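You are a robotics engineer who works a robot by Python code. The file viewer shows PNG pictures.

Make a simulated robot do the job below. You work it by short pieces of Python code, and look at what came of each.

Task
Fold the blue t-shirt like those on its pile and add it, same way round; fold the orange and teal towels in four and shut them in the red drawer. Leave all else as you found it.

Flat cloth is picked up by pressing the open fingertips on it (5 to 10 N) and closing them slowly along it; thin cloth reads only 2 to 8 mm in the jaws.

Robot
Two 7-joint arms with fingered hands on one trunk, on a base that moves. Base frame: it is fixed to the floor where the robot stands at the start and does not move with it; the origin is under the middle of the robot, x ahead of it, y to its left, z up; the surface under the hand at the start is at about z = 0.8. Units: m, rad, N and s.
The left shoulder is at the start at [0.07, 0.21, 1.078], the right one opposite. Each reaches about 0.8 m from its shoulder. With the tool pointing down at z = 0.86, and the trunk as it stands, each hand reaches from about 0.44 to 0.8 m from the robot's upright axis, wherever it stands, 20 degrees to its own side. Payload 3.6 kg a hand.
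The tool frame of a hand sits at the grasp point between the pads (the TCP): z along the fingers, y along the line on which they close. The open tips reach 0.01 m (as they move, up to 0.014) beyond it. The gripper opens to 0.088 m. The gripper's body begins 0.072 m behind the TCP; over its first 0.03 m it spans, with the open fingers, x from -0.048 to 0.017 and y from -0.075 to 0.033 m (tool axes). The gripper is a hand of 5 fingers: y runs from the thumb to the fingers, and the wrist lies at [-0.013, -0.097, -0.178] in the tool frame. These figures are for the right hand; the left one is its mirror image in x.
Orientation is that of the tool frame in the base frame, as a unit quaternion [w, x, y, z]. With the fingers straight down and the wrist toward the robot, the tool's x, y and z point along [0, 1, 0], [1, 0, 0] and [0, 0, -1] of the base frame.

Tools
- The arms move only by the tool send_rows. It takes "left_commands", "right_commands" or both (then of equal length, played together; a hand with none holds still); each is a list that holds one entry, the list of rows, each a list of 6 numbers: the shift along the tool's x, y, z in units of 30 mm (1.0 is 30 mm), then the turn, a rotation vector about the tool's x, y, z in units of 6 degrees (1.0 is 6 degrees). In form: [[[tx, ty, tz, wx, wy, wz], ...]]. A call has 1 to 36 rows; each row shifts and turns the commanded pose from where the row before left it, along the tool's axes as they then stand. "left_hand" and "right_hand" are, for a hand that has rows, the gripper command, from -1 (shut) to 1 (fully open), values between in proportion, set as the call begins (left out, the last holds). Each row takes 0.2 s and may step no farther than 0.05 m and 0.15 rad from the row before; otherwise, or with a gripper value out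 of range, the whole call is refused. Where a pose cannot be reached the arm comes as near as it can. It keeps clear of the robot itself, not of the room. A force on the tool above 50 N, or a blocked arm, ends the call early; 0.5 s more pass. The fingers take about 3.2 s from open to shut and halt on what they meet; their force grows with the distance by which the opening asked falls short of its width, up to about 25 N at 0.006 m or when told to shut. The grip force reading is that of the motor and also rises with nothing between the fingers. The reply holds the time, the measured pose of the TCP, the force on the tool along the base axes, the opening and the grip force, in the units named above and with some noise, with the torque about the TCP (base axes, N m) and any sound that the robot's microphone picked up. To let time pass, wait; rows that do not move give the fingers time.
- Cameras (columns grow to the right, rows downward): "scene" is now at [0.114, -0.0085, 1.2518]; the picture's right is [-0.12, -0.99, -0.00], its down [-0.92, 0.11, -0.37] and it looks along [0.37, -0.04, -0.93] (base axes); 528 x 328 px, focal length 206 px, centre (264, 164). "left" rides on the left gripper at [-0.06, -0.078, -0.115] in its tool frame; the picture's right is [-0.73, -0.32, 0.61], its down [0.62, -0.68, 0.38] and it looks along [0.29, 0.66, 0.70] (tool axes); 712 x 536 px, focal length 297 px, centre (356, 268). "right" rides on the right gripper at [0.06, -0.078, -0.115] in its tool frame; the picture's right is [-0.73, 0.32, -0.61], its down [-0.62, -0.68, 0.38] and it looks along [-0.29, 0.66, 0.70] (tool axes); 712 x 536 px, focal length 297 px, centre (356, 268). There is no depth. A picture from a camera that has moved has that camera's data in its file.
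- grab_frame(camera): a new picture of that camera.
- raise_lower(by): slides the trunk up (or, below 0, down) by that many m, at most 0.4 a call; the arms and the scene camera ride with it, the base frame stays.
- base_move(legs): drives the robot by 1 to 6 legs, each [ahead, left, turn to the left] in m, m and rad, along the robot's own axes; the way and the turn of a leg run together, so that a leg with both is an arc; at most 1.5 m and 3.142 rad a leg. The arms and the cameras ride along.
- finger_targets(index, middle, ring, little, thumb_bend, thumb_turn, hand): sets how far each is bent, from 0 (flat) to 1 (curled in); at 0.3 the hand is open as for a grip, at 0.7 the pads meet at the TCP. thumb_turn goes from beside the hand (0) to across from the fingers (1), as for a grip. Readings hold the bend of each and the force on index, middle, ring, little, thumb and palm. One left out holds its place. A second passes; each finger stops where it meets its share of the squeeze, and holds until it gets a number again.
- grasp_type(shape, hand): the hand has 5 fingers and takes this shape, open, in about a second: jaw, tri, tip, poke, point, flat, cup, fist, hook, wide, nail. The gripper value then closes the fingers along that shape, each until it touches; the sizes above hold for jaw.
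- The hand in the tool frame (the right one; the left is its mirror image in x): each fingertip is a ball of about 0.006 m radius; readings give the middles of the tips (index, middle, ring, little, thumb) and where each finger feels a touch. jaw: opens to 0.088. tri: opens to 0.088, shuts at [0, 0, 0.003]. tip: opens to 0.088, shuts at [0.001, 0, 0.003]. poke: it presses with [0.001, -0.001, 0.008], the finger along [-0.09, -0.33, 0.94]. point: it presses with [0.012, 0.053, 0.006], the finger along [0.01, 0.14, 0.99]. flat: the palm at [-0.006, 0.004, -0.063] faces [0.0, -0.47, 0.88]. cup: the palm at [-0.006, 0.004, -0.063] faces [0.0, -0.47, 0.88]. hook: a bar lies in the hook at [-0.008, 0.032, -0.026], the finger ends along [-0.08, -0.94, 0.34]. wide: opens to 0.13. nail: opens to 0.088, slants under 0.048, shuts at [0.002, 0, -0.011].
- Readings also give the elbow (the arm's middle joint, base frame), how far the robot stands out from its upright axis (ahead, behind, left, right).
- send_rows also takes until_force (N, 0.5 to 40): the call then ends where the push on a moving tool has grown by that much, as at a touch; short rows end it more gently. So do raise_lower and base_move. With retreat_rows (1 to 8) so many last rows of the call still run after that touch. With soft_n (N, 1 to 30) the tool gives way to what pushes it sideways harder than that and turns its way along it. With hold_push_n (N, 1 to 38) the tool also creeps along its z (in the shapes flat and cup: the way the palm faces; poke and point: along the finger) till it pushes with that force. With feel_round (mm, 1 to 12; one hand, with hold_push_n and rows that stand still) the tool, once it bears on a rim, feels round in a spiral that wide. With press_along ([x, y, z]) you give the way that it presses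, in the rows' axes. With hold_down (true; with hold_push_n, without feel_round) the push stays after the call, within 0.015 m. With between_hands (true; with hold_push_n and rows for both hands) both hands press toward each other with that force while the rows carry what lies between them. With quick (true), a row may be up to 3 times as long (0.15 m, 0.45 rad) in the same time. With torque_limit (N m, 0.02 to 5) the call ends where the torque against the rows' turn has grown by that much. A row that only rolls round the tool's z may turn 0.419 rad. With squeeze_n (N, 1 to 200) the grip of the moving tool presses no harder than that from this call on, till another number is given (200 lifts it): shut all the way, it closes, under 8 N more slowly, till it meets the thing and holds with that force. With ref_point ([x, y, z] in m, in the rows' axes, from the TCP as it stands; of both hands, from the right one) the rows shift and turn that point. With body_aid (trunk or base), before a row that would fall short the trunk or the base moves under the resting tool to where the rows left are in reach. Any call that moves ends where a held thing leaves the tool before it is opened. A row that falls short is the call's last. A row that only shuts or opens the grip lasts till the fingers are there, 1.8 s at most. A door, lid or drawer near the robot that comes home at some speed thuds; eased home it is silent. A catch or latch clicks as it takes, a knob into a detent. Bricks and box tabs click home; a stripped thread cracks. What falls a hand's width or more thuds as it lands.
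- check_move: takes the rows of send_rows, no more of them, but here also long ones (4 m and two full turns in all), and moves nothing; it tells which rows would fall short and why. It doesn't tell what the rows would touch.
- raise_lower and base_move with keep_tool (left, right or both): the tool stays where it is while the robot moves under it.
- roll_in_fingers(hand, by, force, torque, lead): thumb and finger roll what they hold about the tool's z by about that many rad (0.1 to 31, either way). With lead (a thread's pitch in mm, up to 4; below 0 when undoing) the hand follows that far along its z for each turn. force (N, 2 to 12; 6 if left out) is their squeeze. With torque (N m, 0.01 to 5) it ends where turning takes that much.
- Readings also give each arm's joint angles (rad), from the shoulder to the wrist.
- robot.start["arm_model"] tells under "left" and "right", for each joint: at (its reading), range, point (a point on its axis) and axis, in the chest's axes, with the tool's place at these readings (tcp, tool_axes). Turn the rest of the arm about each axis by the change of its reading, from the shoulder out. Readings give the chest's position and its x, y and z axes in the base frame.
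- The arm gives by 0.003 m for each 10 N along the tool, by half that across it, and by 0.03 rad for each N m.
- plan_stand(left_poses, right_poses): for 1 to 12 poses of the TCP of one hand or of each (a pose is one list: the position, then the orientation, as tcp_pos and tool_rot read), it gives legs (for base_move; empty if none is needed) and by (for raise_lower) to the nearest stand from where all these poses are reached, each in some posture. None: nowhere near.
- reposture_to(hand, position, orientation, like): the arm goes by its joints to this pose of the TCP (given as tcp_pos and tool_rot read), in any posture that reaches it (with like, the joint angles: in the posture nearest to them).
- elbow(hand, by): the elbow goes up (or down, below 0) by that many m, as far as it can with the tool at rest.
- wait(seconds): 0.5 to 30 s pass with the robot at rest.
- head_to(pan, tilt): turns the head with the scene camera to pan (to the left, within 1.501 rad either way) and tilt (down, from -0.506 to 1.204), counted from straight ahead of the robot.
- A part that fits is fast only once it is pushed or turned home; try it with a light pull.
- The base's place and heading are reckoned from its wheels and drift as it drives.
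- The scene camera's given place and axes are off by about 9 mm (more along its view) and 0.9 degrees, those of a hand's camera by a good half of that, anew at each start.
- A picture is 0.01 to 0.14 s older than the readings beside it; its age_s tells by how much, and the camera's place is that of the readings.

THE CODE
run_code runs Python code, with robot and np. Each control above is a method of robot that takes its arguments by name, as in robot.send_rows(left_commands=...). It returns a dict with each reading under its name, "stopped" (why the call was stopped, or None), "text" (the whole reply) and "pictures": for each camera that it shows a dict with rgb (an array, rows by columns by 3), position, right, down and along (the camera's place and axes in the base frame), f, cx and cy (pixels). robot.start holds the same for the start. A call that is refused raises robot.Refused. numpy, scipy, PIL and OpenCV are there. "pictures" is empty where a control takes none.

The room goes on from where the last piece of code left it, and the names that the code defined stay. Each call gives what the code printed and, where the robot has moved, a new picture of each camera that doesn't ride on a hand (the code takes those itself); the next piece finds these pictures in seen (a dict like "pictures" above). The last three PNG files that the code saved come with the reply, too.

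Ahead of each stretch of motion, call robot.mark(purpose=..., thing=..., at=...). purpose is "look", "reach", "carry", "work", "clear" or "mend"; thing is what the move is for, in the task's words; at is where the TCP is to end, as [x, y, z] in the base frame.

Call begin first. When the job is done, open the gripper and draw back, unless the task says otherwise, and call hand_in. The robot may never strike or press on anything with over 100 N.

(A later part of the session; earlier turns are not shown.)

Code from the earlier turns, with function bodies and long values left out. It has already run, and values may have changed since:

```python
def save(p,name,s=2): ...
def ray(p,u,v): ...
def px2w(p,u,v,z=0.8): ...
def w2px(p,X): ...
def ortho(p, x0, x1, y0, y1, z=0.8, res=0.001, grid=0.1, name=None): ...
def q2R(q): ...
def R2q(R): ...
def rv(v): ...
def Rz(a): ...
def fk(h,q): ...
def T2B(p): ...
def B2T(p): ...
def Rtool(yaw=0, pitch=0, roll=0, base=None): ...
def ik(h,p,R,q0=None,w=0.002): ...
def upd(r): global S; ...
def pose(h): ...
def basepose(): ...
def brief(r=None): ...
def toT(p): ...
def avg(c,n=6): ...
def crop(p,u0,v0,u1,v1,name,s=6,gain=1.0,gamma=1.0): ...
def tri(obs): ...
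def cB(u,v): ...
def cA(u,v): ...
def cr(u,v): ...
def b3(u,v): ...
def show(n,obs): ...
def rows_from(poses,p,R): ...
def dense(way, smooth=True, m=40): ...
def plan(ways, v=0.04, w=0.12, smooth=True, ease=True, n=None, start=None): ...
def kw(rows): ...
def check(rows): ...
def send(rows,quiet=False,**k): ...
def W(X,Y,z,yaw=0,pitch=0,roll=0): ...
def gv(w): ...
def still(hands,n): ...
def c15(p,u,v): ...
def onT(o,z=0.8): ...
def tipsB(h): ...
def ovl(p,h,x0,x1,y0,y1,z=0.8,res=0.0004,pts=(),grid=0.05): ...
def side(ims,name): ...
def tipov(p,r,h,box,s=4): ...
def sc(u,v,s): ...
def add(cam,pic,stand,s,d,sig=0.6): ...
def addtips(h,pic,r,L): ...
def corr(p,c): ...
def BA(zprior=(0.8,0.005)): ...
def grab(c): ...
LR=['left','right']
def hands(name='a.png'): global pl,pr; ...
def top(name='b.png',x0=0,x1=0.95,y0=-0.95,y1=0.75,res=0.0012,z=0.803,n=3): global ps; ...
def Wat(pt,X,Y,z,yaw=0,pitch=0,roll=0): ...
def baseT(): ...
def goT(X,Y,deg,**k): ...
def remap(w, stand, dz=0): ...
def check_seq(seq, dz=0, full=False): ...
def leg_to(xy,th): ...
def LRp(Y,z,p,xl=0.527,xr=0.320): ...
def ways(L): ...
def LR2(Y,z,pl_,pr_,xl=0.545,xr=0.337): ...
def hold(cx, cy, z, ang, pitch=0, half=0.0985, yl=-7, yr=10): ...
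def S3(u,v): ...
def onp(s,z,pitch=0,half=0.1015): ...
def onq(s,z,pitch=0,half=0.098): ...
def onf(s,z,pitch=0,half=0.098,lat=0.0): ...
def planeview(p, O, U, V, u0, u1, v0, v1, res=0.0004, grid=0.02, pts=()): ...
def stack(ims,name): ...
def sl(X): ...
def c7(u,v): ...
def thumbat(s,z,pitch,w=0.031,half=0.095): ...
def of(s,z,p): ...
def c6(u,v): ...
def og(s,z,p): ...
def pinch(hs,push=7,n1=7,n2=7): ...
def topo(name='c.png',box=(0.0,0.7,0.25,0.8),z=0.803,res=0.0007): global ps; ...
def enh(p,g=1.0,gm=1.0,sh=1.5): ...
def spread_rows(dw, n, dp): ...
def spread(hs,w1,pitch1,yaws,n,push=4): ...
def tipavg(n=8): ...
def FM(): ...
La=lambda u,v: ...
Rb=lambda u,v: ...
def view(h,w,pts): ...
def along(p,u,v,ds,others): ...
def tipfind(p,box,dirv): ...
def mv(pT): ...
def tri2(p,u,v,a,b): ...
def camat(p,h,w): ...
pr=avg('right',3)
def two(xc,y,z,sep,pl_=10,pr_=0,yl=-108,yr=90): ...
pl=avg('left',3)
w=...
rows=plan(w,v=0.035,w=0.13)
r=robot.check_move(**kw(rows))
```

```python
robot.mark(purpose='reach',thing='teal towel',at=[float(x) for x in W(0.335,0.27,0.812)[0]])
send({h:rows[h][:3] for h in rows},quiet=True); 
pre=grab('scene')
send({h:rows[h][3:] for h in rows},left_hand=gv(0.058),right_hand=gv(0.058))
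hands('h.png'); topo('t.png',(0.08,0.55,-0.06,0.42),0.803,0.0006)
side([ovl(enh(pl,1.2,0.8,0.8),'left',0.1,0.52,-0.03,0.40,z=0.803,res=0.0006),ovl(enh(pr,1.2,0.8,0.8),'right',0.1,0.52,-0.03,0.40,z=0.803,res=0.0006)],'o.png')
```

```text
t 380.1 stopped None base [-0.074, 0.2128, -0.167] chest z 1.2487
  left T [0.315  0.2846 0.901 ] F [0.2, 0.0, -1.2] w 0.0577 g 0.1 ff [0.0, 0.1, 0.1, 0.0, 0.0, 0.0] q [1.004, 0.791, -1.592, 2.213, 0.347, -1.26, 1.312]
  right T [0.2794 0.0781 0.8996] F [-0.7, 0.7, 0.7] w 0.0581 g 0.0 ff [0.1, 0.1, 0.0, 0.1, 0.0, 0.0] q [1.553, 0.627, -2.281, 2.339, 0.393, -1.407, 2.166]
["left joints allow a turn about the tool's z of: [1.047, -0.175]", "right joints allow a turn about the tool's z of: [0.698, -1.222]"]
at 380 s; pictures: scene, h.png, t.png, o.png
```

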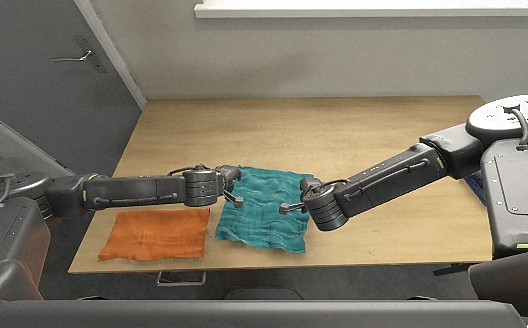

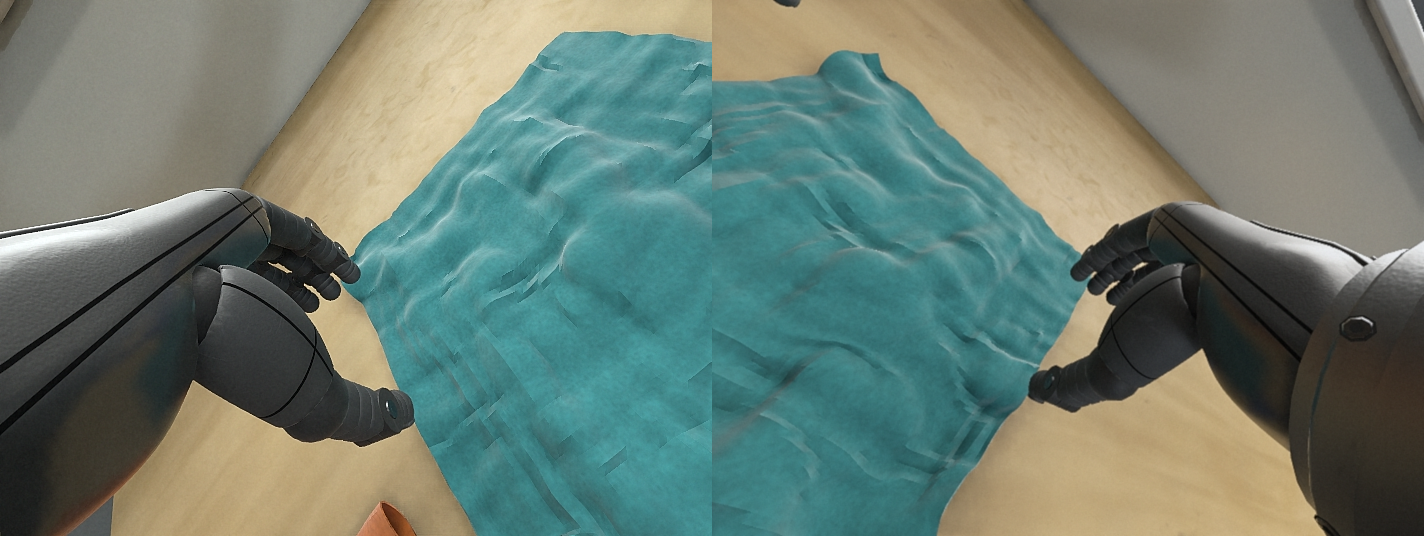

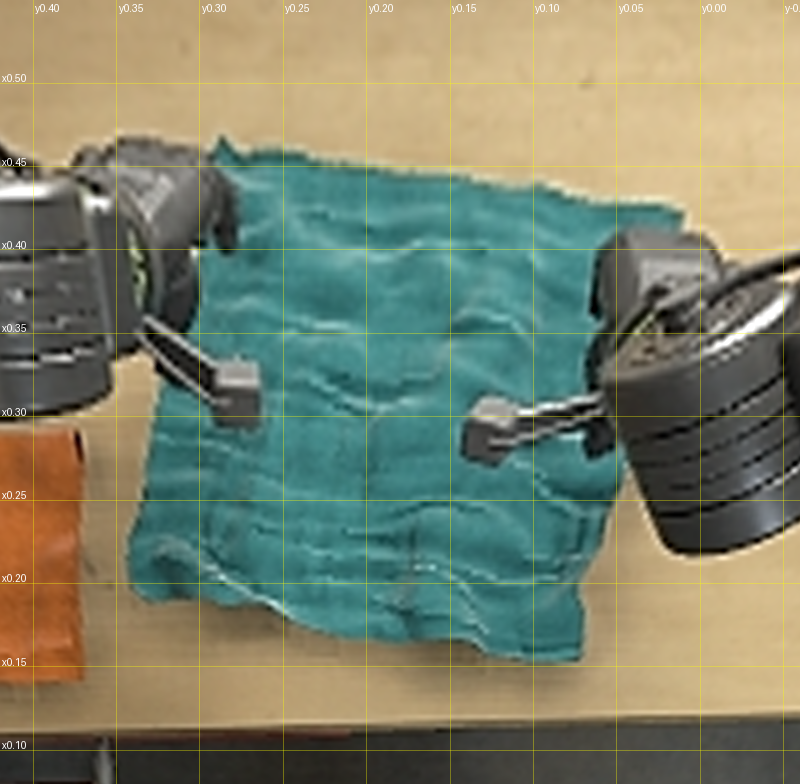

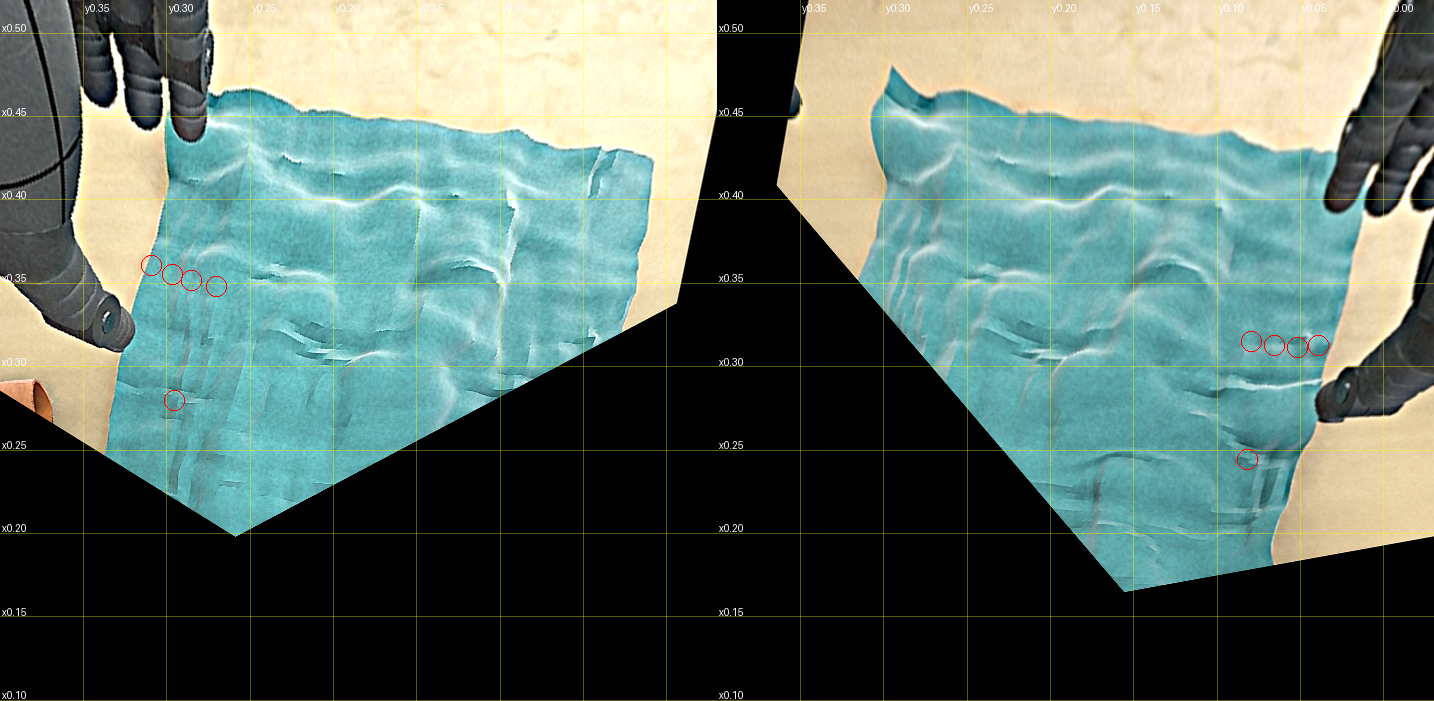

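```python
w={'left':[W(0.319,0.278,0.85,-10,0.7,0),W(0.319,0.277,0.815,-10,0.7,0)],'right':[W(0.294,0.079,0.85,-4,0.7,0),W(0.294,0.079,0.815,-4,0.7,0)]}
rows=plan(w,v=0.028,w=0.1); r=robot.check_move(**kw(rows)); print(len(rows['left']),[l for l in r['text'].split('\n') if 'fingertips' not in l])
if 'every row' in r['text']:
    send(rows,quiet=True)
    robot.mark(purpose='work',thing='teal towel',at=[float(x) for x in W(0.319,0.277,0.81)[0]])
    send(still(LR,6),hold_push_n=9); FM(); tipavg(1)
    hands('h.png')
```

```text
5 ['every row is in reach']
t 383.9 stopped None base [-0.074, 0.2128, -0.167] chest z 1.2484
  left T [0.3188 0.2762 0.8107] F [-1.4, 1.0, 10.7] w 0.0566 g 10.0 ff [0.1, 0.0, 0.0, 0.1, 0.1, 0.0] q [0.833, 0.667, -1.625, 1.953, 0.157, -1.176, 1.429]
  right T [0.2952 0.0792 0.81  ] F [-0.7, -1.2, 7.9] w 0.0577 g 0.1 ff [0.1, 0.0, 0.1, 0.0, 0.0, 0.0] q [1.36, 0.543, -2.33, 2.051, 0.234, -1.255, 2.187]
["left joints allow a turn about the tool's z of: [1.222, -0.349]", "right joints allow a turn about the tool's z of: [0.873, -6.283]"]
left F [0.46 0.5  7.23] M [-0.005  0.395 -0.04 ]
right F [-0.73 -0.83  4.02] M [0.013 0.164 0.04 ]
left [[0.3486, 0.2673, 0.803], [0.3524, 0.2811, 0.804], [0.3542, 0.2946, 0.807], [0.3571, 0.3072, 0.817], [0.287, 0.2843, 0.803]] 0.0
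right [[0.331, 0.0818, 0.804], [0.3294, 0.0674, 0.805], [0.3286, 0.054, 0.808], [0.3296, 0.042, 0.819], [0.2592, 0.0809, 0.805]] 0.0
at 384 s; pictures: scene, h.png
```

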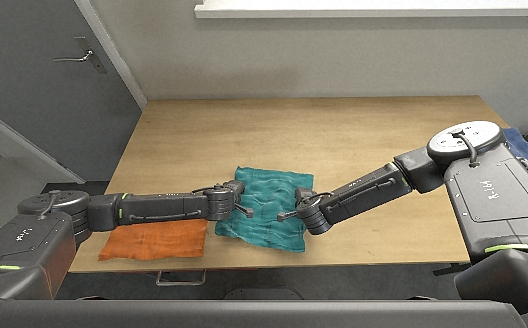

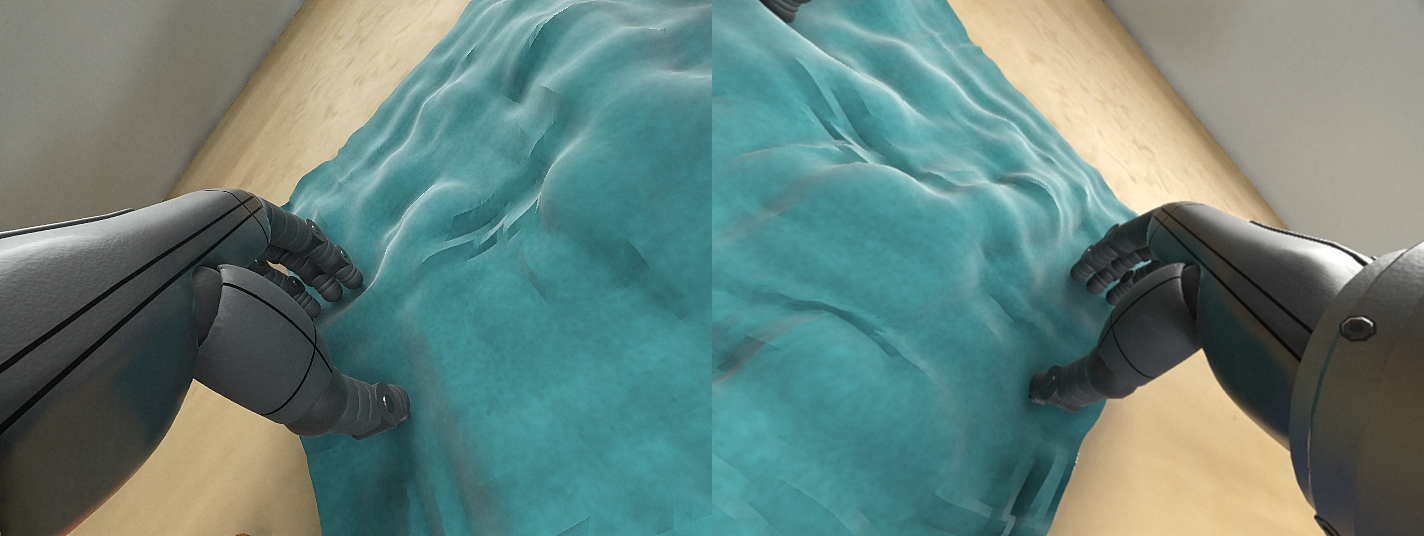

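```python
send(still(LR,2),hold_push_n=9,quiet=True)
send(still(LR,10),hold_push_n=9,left_hand=-1,right_hand=-1)
hands('h.png'); topo('t.png',(0.08,0.55,-0.06,0.42),0.803,0.0006)
```

```text
t 388.6 stopped None base [-0.074, 0.2128, -0.167] chest z 1.2485
  left T [0.3197 0.2767 0.81  ] F [2.1, 1.5, 9.5] w 0.0047 g 24.8 ff [0.0, 0.1, 0.0, 0.0, 0.1, 0.0] q [0.822, 0.67, -1.621, 1.953, 0.136, -1.171, 1.436]
  right T [0.2959 0.079  0.81  ] F [-1.7, -1.5, 9.1] w 0.0074 g 25.5 ff [0.0, 0.1, 0.0, 0.0, 0.0, 0.0] q [1.356, 0.545, -2.328, 2.051, 0.225, -1.257, 2.189]
["left joints allow a turn about the tool's z of: [1.222, -0.349]", "right joints allow a turn about the tool's z of: [0.873, -6.283]"]
at 389 s; pictures: scene, h.png, t.png
```

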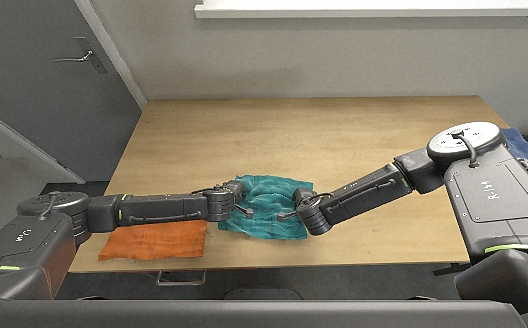

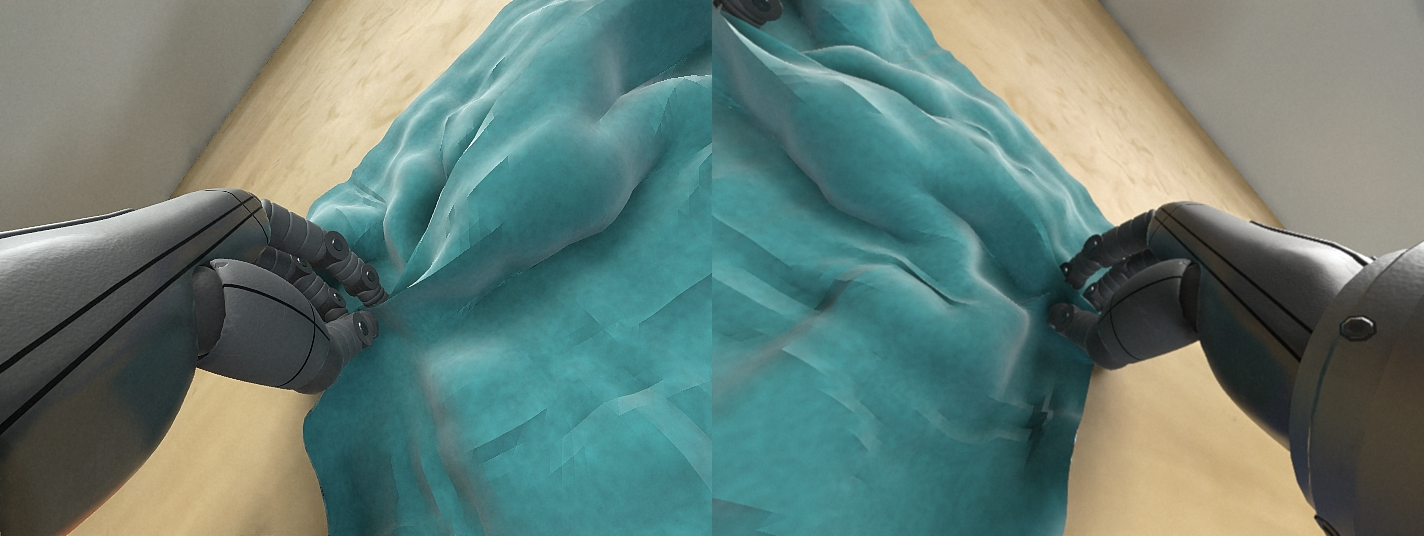

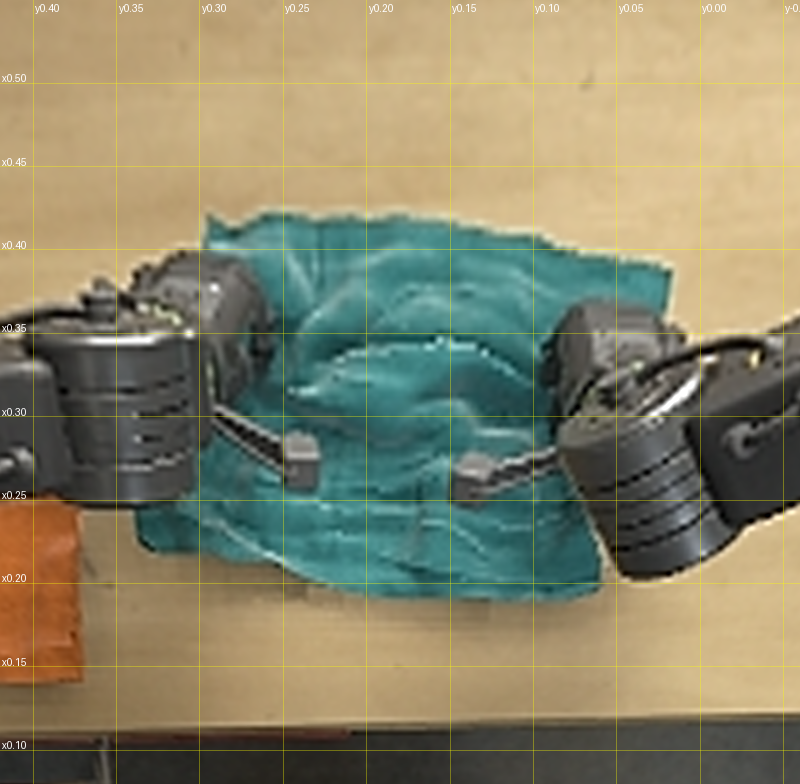

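```python
w={'left':[W(0.325,0.277,0.85,-10,0,0)],'right':[W(0.302,0.079,0.85,-4,0,0)]}
rows=plan(w,v=0.015)
robot.mark(purpose='work',thing='teal towel',at=[float(x) for x in W(0.37,0.29,0.99)[0]])
send(rows)
hands('h.png')
```

```text
t 389.9 stopped None base [-0.074, 0.2128, -0.167] chest z 1.2485
  left T [0.3249 0.2772 0.8457] F [0.8, 0.3, -0.9] w 0.002 g 25.2 ff [0.0, 0.0, 0.0, 0.2, 0.0, 0.1] q [0.881, 0.691, -1.58, 2.035, 0.25, -1.25, 1.381]
  right T [0.3018 0.0792 0.847 ] F [-0.7, 0.1, 0.0] w 0.0031 g 25.2 ff [0.0, 0.0, 0.1, 0.0, 0.1, 0.0] q [1.457, 0.581, -2.304, 2.142, 0.33, -1.265, 2.135]
["left joints allow a turn about the tool's z of: [1.047, -0.175]", "right joints allow a turn about the tool's z of: [1.047, -1.222]"]
at 390 s; pictures: scene, h.png
```

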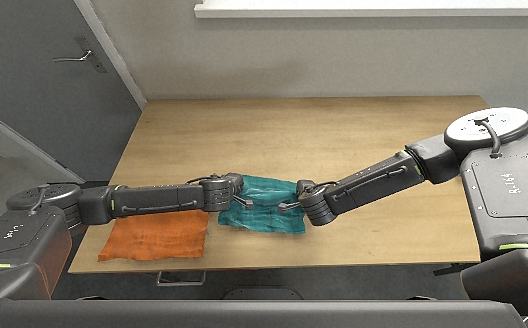

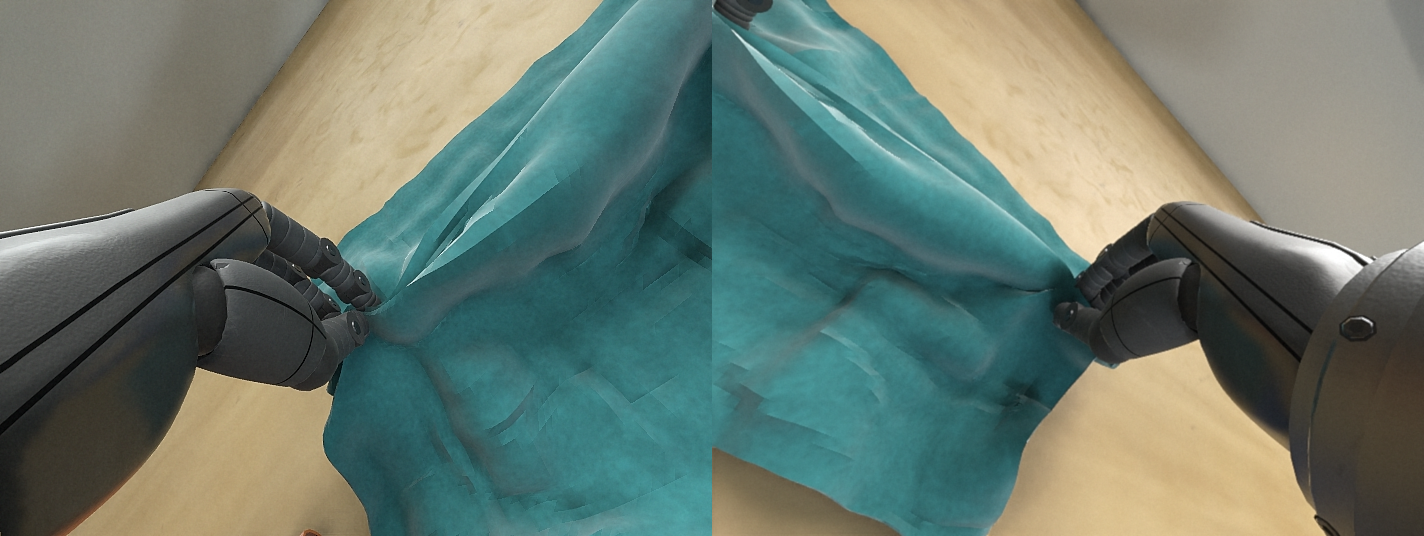

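```python
def par(x,y,z,p,half=0.1): return {'left':W(x,y+half,z,-3,p,0),'right':W(x,y-half,z,3,p,0)}
for st in [(-0.38,0.32,0),(-0.40,0.28,0)]:
  for dz in [0,-0.08]:
    print(st,dz)
    print(' lay',end=' '); check_seq([(st,par(0.30,0.2,0.965,5)),(st,par(0.27,0.2,0.92,10)),(st,par(0.21,0.2,0.86,22)),(st,par(0.165,0.2,0.825,32))],dz)
    for p in [35,50]:
        print(' pull',p,end=' '); check_seq([(st,{'left':W(0.05,0.45,0.9,0,25)}),(st,{'left':W(0.03,0.45,0.78,0,p)})]+[(st,{'left':W(x,0.45,0.719,0,p)}) for x in (0.083,0.03,-0.02,-0.07,-0.12,-0.17)],dz)
```

```text
(-0.38, 0.32, 0) 0
 lay ['every row is in reach']
 pull 35 ['every row is in reach']
 pull 50 ['every row is in reach']
(-0.38, 0.32, 0) -0.08
 lay ['every row is in reach']
 pull 35 ['every row is in reach']
 pull 50 ['every row is in reach']
(-0.4, 0.28, 0) 0
 lay ['every row is in reach']
 pull 35 ['every row is in reach']
 pull 50 ['every row is in reach']
(-0.4, 0.28, 0) -0.08
 lay ['every row is in reach']
 pull 35 ['every row is in reach']
 pull 50 ['every row is in reach']
at 390 s; pictures: scene
```

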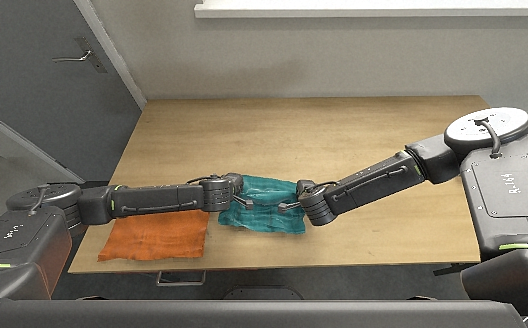

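```python
def opp(xl,xr,y,z,p=0): return {'left':W(xl,y,z,-90,p,0),'right':W(xr,y,z,90,-p,0)}
for st in [(-0.38,0.34,0),(-0.36,0.36,0)]:
  for dz in [0,-0.08]:
    print(st,dz)
    mid={'left':W(0.15,0.42,0.95,-45,0),'right':W(0.25,0.1,0.95,45,0)}
    print(' teal',end=' '); check_seq([(st,mid),(st,opp(0.16,0.26,0.2,0.9)),(st,opp(0.16,0.26,0.2,0.81)),(st,opp(0.15,0.25,0.22,0.98)),(st,opp(-0.065,0.035,0.27,0.95)),(st,opp(-0.065,0.035,0.27,0.8)),(st,opp(-0.065,0.035,0.41,0.69,15))],dz)
    print(' orange',end=' '); check_seq([(st,mid),(st,opp(0.265,0.16,0.525,0.9)),(st,opp(0.265,0.16,0.525,0.81)),(st,opp(0.25,0.145,0.55,0.98)),(st,opp(0.04,-0.065,0.62,0.95)),(st,opp(0.04,-0.065,0.62,0.8)),(st,opp(0.04,-0.065,0.49,0.69,-15))],dz)
```

```text
(-0.38, 0.34, 0) 0
 teal ['left hand would fall short: row 3 (row 3: the arm is stretched; short by 0.008 m and 0.0 rad; another posture of the arm reaches the last pose; with body_aid the robot looks for a place from which the rows are in reach)', 'right hand would fall short: row 2, 3, 4 (row 2: the arm is stretched; short by 0.007 m and 0.052 rad; the last pose is in reach with the trunk moved by -0.1 m; with body_aid the robot looks for a place from which the rows are in reach)']
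 orange ['left hand would fall short: row 2, 3, 4 (row 2: the arm is stretched; short by 0.011 m and 0.052 rad; another posture of the arm reaches the last pose; with body_aid the robot looks for a place from which the rows are in reach)', "right hand would fall short: row 3, 4 (row 3: the arm would meet the robot's body; short by 0.062 m and 0.0 rad; another posture of the arm reaches the last pose; with body_aid the robot looks for a place from which the rows are in reach)"]
(-0.38, 0.34, 0) -0.08
 teal ['right hand would fall short: row 3 (row 3: the arm is stretched; short by 0.033 m and 0.0 rad; the last pose is in reach with the trunk moved by -0.05 m; with body_aid the robot looks for a place from which the rows are in reach)']
 orange ['left hand would fall short: row 3, 4 (row 3: the arm is stretched; short by 0.066 m and 0.0 rad; another posture of the arm reaches the last pose; with body_aid the robot looks for a place from which the rows are in reach)']
(-0.36, 0.36, 0) 0
 teal ['right hand would fall short: row 3 (row 3: the arm is stretched; short by 0.052 m and 0.0 rad; another posture of the arm reaches the last pose; with body_aid the robot looks for a place from which the rows are in reach)']
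 orange ['left hand would fall short: row 3, 4 (row 3: the arm is stretched; short by 0.065 m and 0.0 rad; another posture of the arm reaches the last pose; with body_aid the robot looks for a place from which the rows are in reach)']
(-0.36, 0.36, 0) -0.08
 teal ['every row is in reach']
 orange ['every row is in reach']
at 390 s; pictures: scene
```

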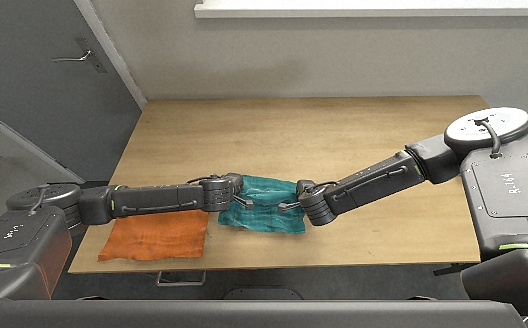

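```python
st=(-0.36,0.36,0)
for dz in [0,-0.08]:
    print(' lay',end=' '); check_seq([(st,par(0.32,0.2,0.965,5)),(st,par(0.27,0.2,0.92,10)),(st,par(0.21,0.2,0.86,22)),(st,par(0.165,0.2,0.825,32))],dz)
    for p in [30,45]:
        print(' pull',p,end=' '); check_seq([(st,{'left':W(0.05,0.45,0.9,0,25)}),(st,{'left':W(0.03,0.47,0.78,0,p)})]+[(st,{'left':W(x,0.47,0.719,0,p)}) for x in (0.083,0.03,-0.02,-0.07,-0.12,-0.17)],dz)
w={'left':[W(0.325,0.285,0.91,-7,-3,0),W(0.33,0.297,0.975,-3,-5,0)],'right':[W(0.315,0.086,0.91,-1,-3,0),W(0.33,0.097,0.975,3,-5,0)]}
rows=plan(w,v=0.022); r=robot.check_move(**kw(rows)); print(len(rows['left']),[l for l in r['text'].split('\n') if 'fingertips' not in l])
if 'every row' in r['text']:
    send(rows); hands('h.png'); ps=avg('scene',3); crop(enh(ps,sh=0.8),180,110,380,260,'a.png',s=5,gain=1.3,gamma=0.8)
```

```text
lay ['every row is in reach']
 pull 30 ['every row is in reach']
 pull 45 ['every row is in reach']
 lay ['every row is in reach']
 pull 30 ['every row is in reach']
 pull 45 ['every row is in reach']
8 ['every row is in reach']
t 392.6 stopped None base [-0.074, 0.2128, -0.167] chest z 1.2482
  left T [0.3306 0.2971 0.9743] F [0.2, -1.1, -1.2] w 0.0004 g 24.8 ff [0.0, 0.1, 0.0, 0.0, 0.0, 0.0] q [1.391, 0.761, -1.696, 2.239, 0.754, -1.408, 1.532]
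  right T [0.3305 0.0978 0.9745] F [-0.4, -0.2, 0.6] w 0.0016 g 24.8 ff [0.1, 0.0, 0.0, 0.0, 0.0, 0.0] q [1.833, 0.641, -2.182, 2.243, 0.833, -1.14, 1.794]
["left joints allow a turn about the tool's z of: [2.967, -2.094]", "right joints allow a turn about the tool's z of: [2.094, -0.873]"]
at 393 s; pictures: scene, h.png, a.png
```

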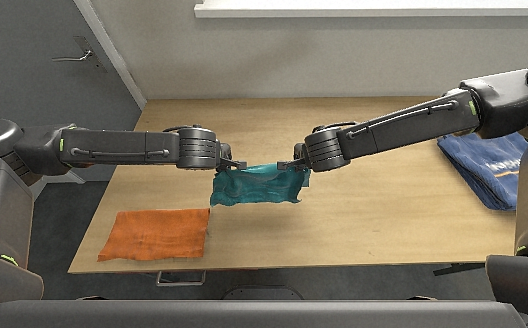

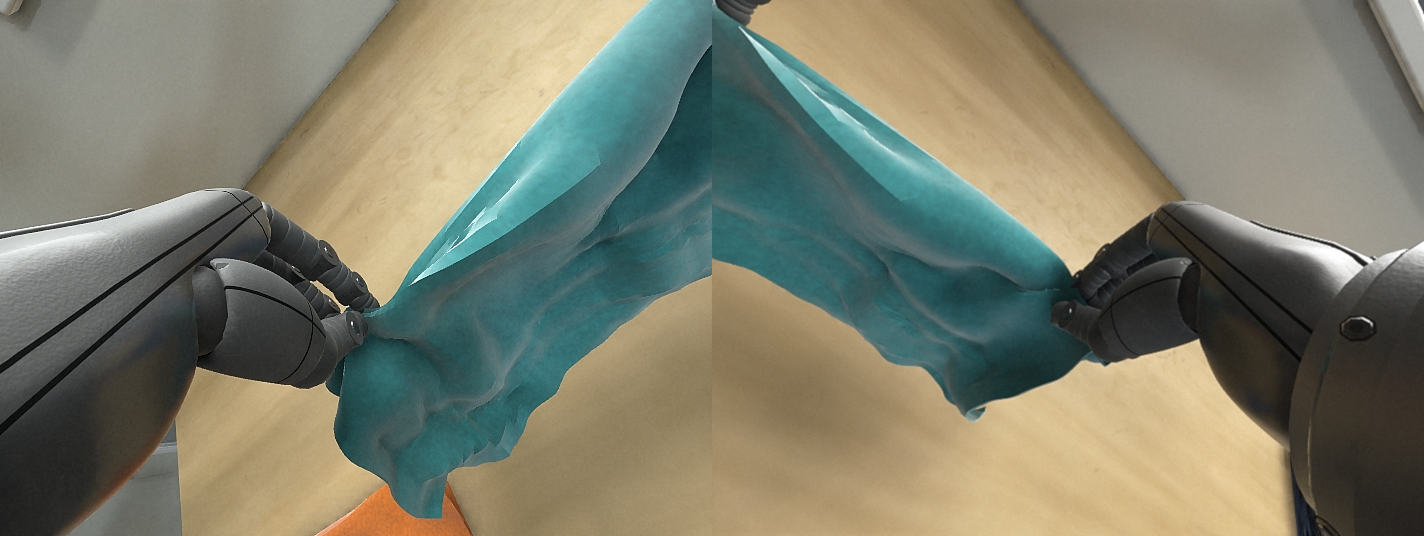

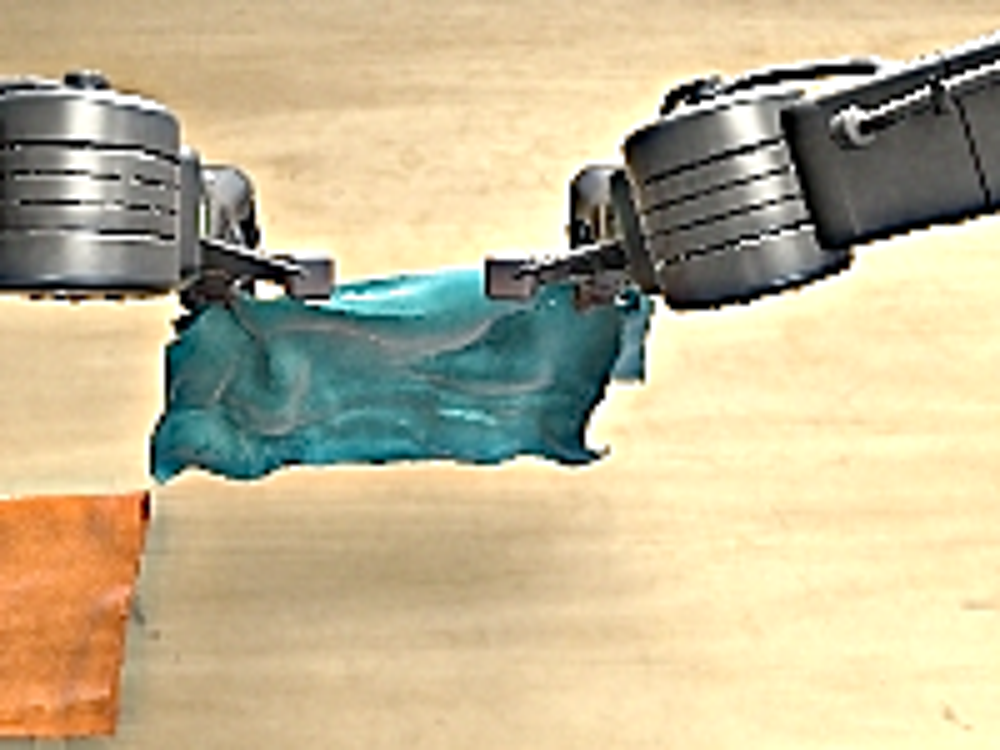

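```python
show('near L',[(pl,441,517),(ps,180+160/5-.5,110+482/5-.5)])
show('near R',[(pr,266,418),(ps,180+605/5-.5,110+453/5-.5)])
show('far R',[(pr,396,365),(ps,180+643/5-.5,110+378/5-.5)])
crop(enh(pl,sh=0.8),300,280,600,536,'a.png',s=3,gain=1.5,gamma=0.8); crop(enh(pr,sh=0.8),150,240,450,450,'b.png',s=3,gain=1.5,gamma=0.8)
```

```text
near L [0.257 0.34  0.9  ] [0.0002, 0.0002]
near R [0.283 0.083 0.884] [0.0006, 0.0006]
far R [0.3   0.077 0.982] [0.0186, 0.0186]
at 393 s; pictures: a.png, b.png
```

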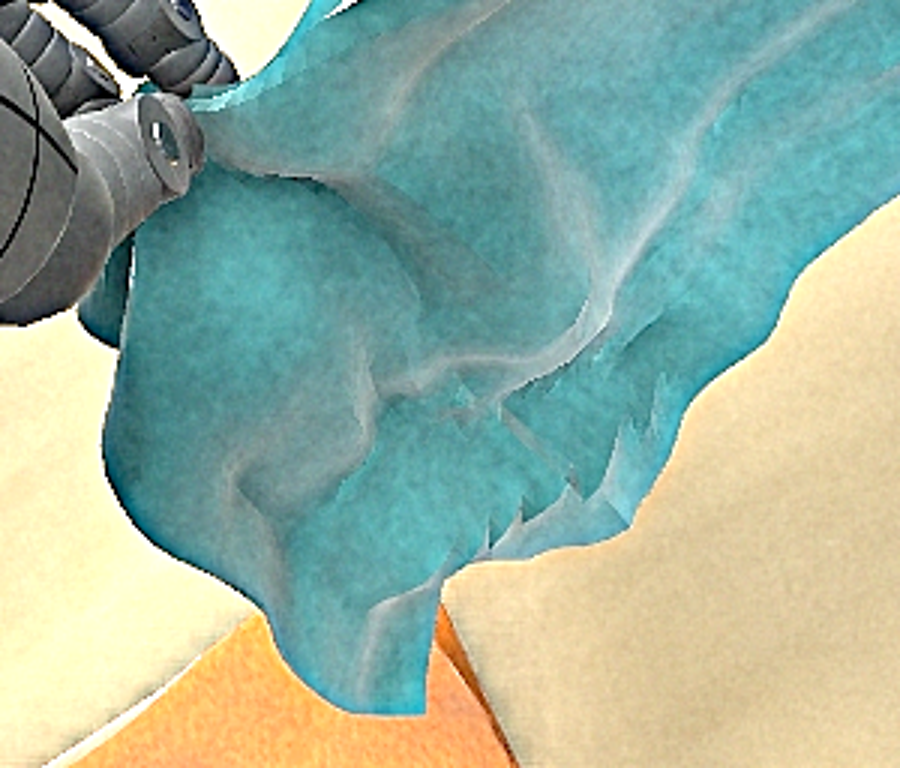

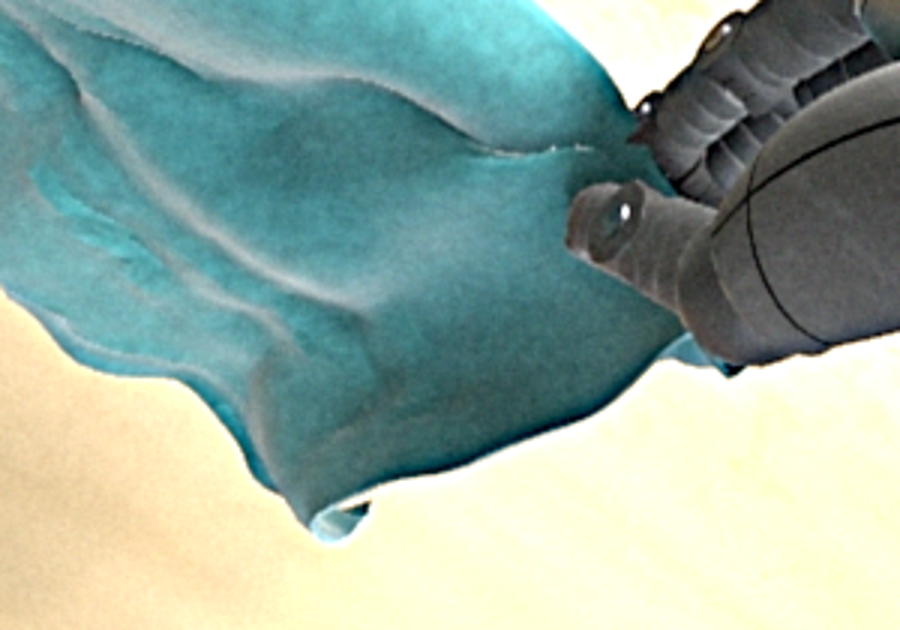

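```python
robot.mark(purpose='carry',thing='teal towel',at=[float(x) for x in W(0.27,0.30,0.825)[0]])
r=goT(-0.36,0.36,0); print(baseT(),r['stopped']); brief(r)
topo('t.png',(-0.1,0.4,0.0,0.78),0.80,0.0008); hands('h.png')
```

```text
[-0.367  0.354 -0.229] None
t 396.2 stopped None base [-0.3035, 0.41, -0.17] chest z 1.2482
  left T [0.0748 0.4567 0.9742] F [0.1, -1.0, -1.1] w 0.0 g 25.6 ff [0.0, 0.0, 0.0, 0.0, 0.0, 0.0] q [1.391, 0.759, -1.696, 2.241, 0.75, -1.414, 1.534]
  right T [0.0756 0.2571 0.9744] F [0.4, 0.7, 1.0] w 0.0016 g 25.2 ff [0.0, 0.1, 0.0, 0.1, 0.0, 0.1] q [1.833, 0.641, -2.18, 2.243, 0.833, -1.14, 1.794]
at 397 s; pictures: scene, t.png, h.png
```

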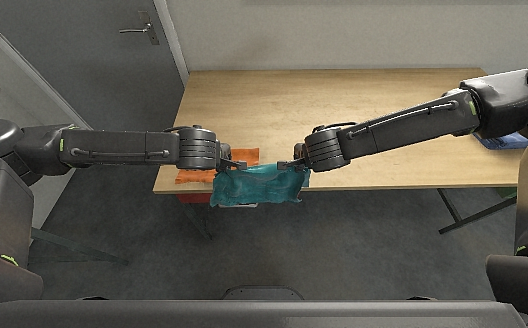

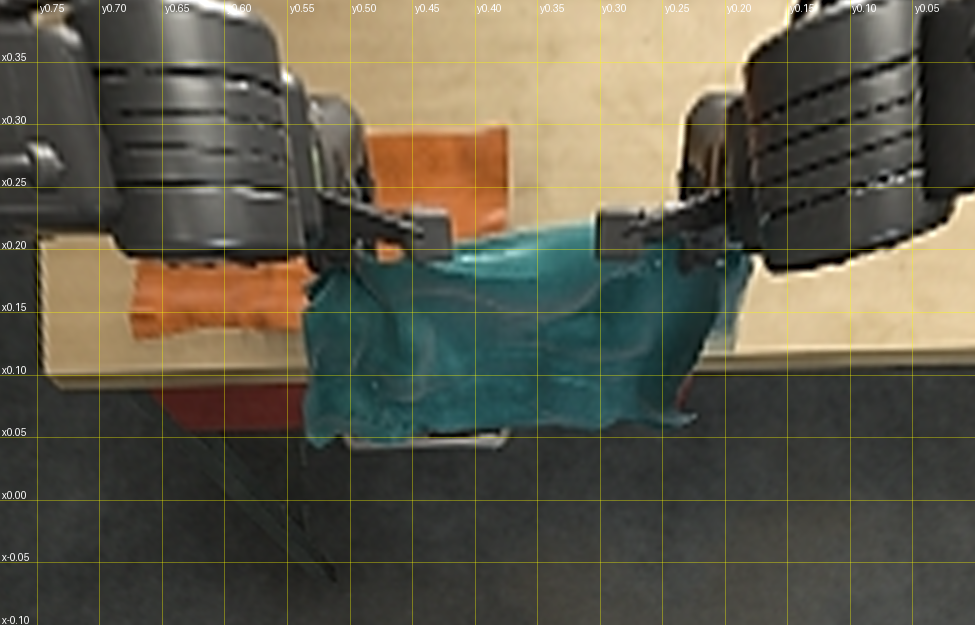

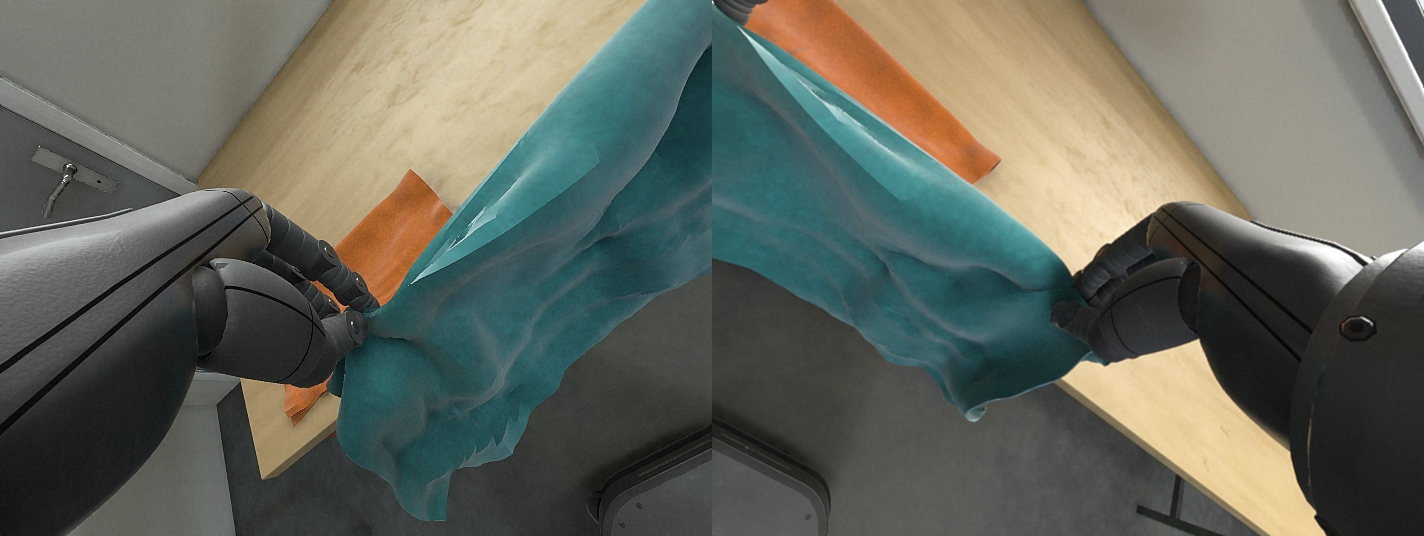

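```python
seq=[par(0.055,0.27,0.935,-5,0.1),par(0.05,0.20,0.865,-6,0.1),par(0.11,0.19,0.835,-12,0.1005),par(0.18,0.19,0.826,-20,0.1005),par(0.255,0.19,0.82,-25,0.1005)]
rows=plan(ways(seq),v=0.022,w=0.1); r=robot.check_move(**kw(rows)); print(len(rows['left']),[l for l in r['text'].split('\n') if 'fingertips' not in l])
if 'every row' in r['text']:
    send(rows); hands('h.png'); topo('t.png',(0.05,0.4,-0.02,0.45),0.803,0.0006)
```

```text
20 ['left hand would fall short: row 18, 19, 20 (row 18: the arm is stretched; short by 0.003 m and 0.0 rad; the last pose is in reach with the trunk moved by -0.15 m; with body_aid the robot looks for a place from which the rows are in reach)']
at 398 s; pictures: scene
```

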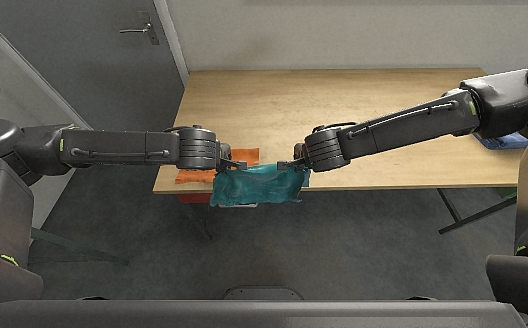

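```python
st=tuple(baseT())
seq=[par(0.06,0.27,0.872,-5,0.1),par(0.06,0.205,0.862,-6,0.1),par(0.11,0.19,0.835,-12,0.1005),par(0.18,0.19,0.826,-18,0.1005),par(0.255,0.19,0.82,-20,0.1005)]
for dz in [-0.08,-0.1,-0.12]:
    print(dz); check_seq([(st,d) for d in seq],dz)
    for p in [35]:
        print(' pull',p,end=' '); check_seq([(st,{'left':W(0.05,0.45,0.9,0,25)}),(st,{'left':W(0.03,0.47,0.78,0,p)})]+[(st,{'left':W(x,0.47,0.719,0,p)}) for x in (0.083,0.03,-0.02,-0.07,-0.12,-0.17)],dz)
    mid={'left':W(0.15,0.42,0.95,-45,0),'right':W(0.25,0.1,0.95,45,0)}
    print(' teal',end=' '); check_seq([(st,mid),(st,opp(0.16,0.26,0.19,0.9)),(st,opp(0.16,0.26,0.19,0.81)),(st,opp(0.15,0.25,0.22,0.98)),(st,opp(-0.065,0.035,0.27,0.95)),(st,opp(-0.065,0.035,0.27,0.8)),(st,opp(-0.065,0.035,0.41,0.69,15))],dz)
    print(' orange',end=' '); check_seq([(st,mid),(st,opp(0.265,0.16,0.525,0.9)),(st,opp(0.265,0.16,0.525,0.81)),(st,opp(0.25,0.145,0.55,0.98)),(st,opp(0.04,-0.065,0.62,0.95)),(st,opp(0.04,-0.065,0.62,0.8)),(st,opp(0.04,-0.065,0.49,0.69,-15))],dz)
```

```text
-0.08
['every row is in reach']
 pull 35 ['left hand would fall short: row 1, 2, 3, 4, 5, 6, 7, 8 (row 1: joint 3, 6 at its end (1 is at the shoulder); short by 0.008 m and 0.14 rad; another posture of the arm reaches the last pose; with body_aid the robot looks for a place from which the rows are in reach)']
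 teal ['every row is in reach']
 orange ['every row is in reach']
-0.1
['every row is in reach']
 pull 35 ['left hand would fall short: row 1, 2, 3, 4, 5, 6, 7, 8 (row 1: joint 3, 6 at its end (1 is at the shoulder); short by 0.008 m and 0.122 rad; another posture of the arm reaches the last pose; with body_aid the robot looks for a place from which the rows are in reach)']
 teal ['every row is in reach']
 orange ['every row is in reach']
-0.12
['every row is in reach']
 pull 35 ['left hand would fall short: row 1, 2, 3, 4, 5, 6, 7, 8 (row 1: joint 3, 4, 6 at its end (1 is at the shoulder); short by 0.009 m and 0.105 rad; another posture of the arm reaches the last pose; with body_aid the robot looks for a place from which the rows are in reach)']
 teal ['every row is in reach']
 orange ['every row is in reach']
at 398 s; pictures: scene
```

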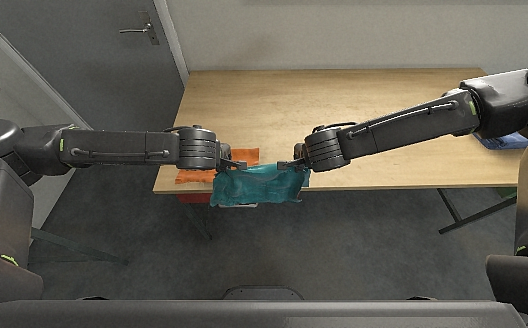

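```python
r=upd(robot.raise_lower(by=-0.09)); brief(r)
rows=plan(ways(seq),v=0.022,w=0.1); r=robot.check_move(**kw(rows)); print(len(rows['left']),[l for l in r['text'].split('\n') if 'fingertips' not in l])
if 'every row' in r['text']:
    send(rows); hands('h.png'); topo('t.png',(0.05,0.4,-0.02,0.45),0.803,0.0006)
```

```text
t 399.2 stopped None base [-0.3035, 0.41, -0.17] chest z 1.1577
  left T [0.0742 0.4569 0.8851] F [0.1, -0.1, -0.8] w 0.0 g 25.0 ff [0.1, 0.0, 0.1, 0.0, 0.0, 0.0] q [1.393, 0.759, -1.695, 2.243, 0.752, -1.415, 1.534]
  right T [0.075  0.2577 0.8854] F [-0.2, 0.7, 1.4] w 0.0016 g 24.9 ff [0.0, 0.0, 0.0, 0.0, 0.1, 0.0] q [1.834, 0.641, -2.178, 2.244, 0.836, -1.141, 1.792]
18 ['every row is in reach']
t 404.4 stopped None base [-0.3035, 0.41, -0.17] chest z 1.1586
  left T [0.256  0.2886 0.8189] F [-0.1, -0.5, 0.0] w 0.0 g 24.9 ff [0.0, 0.1, 0.0, 0.1, 0.0, 0.1] q [1.333, -0.243, -1.665, 0.447, 1.307, -1.11, 0.717]
  right T [0.2546 0.0892 0.8198] F [-1.2, 0.2, 0.9] w 0.0016 g 24.7 ff [0.1, 0.0, 0.0, 0.1, 0.0, 0.0] q [1.522, 0.649, -1.977, 1.127, 1.578, -0.888, 0.48]
["left joints allow a turn about the tool's z of: [0.524, 0.0]", "right joints allow a turn about the tool's z of: [1.222, -0.873]"]
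at 404 s; pictures: scene, h.png, t.png
```

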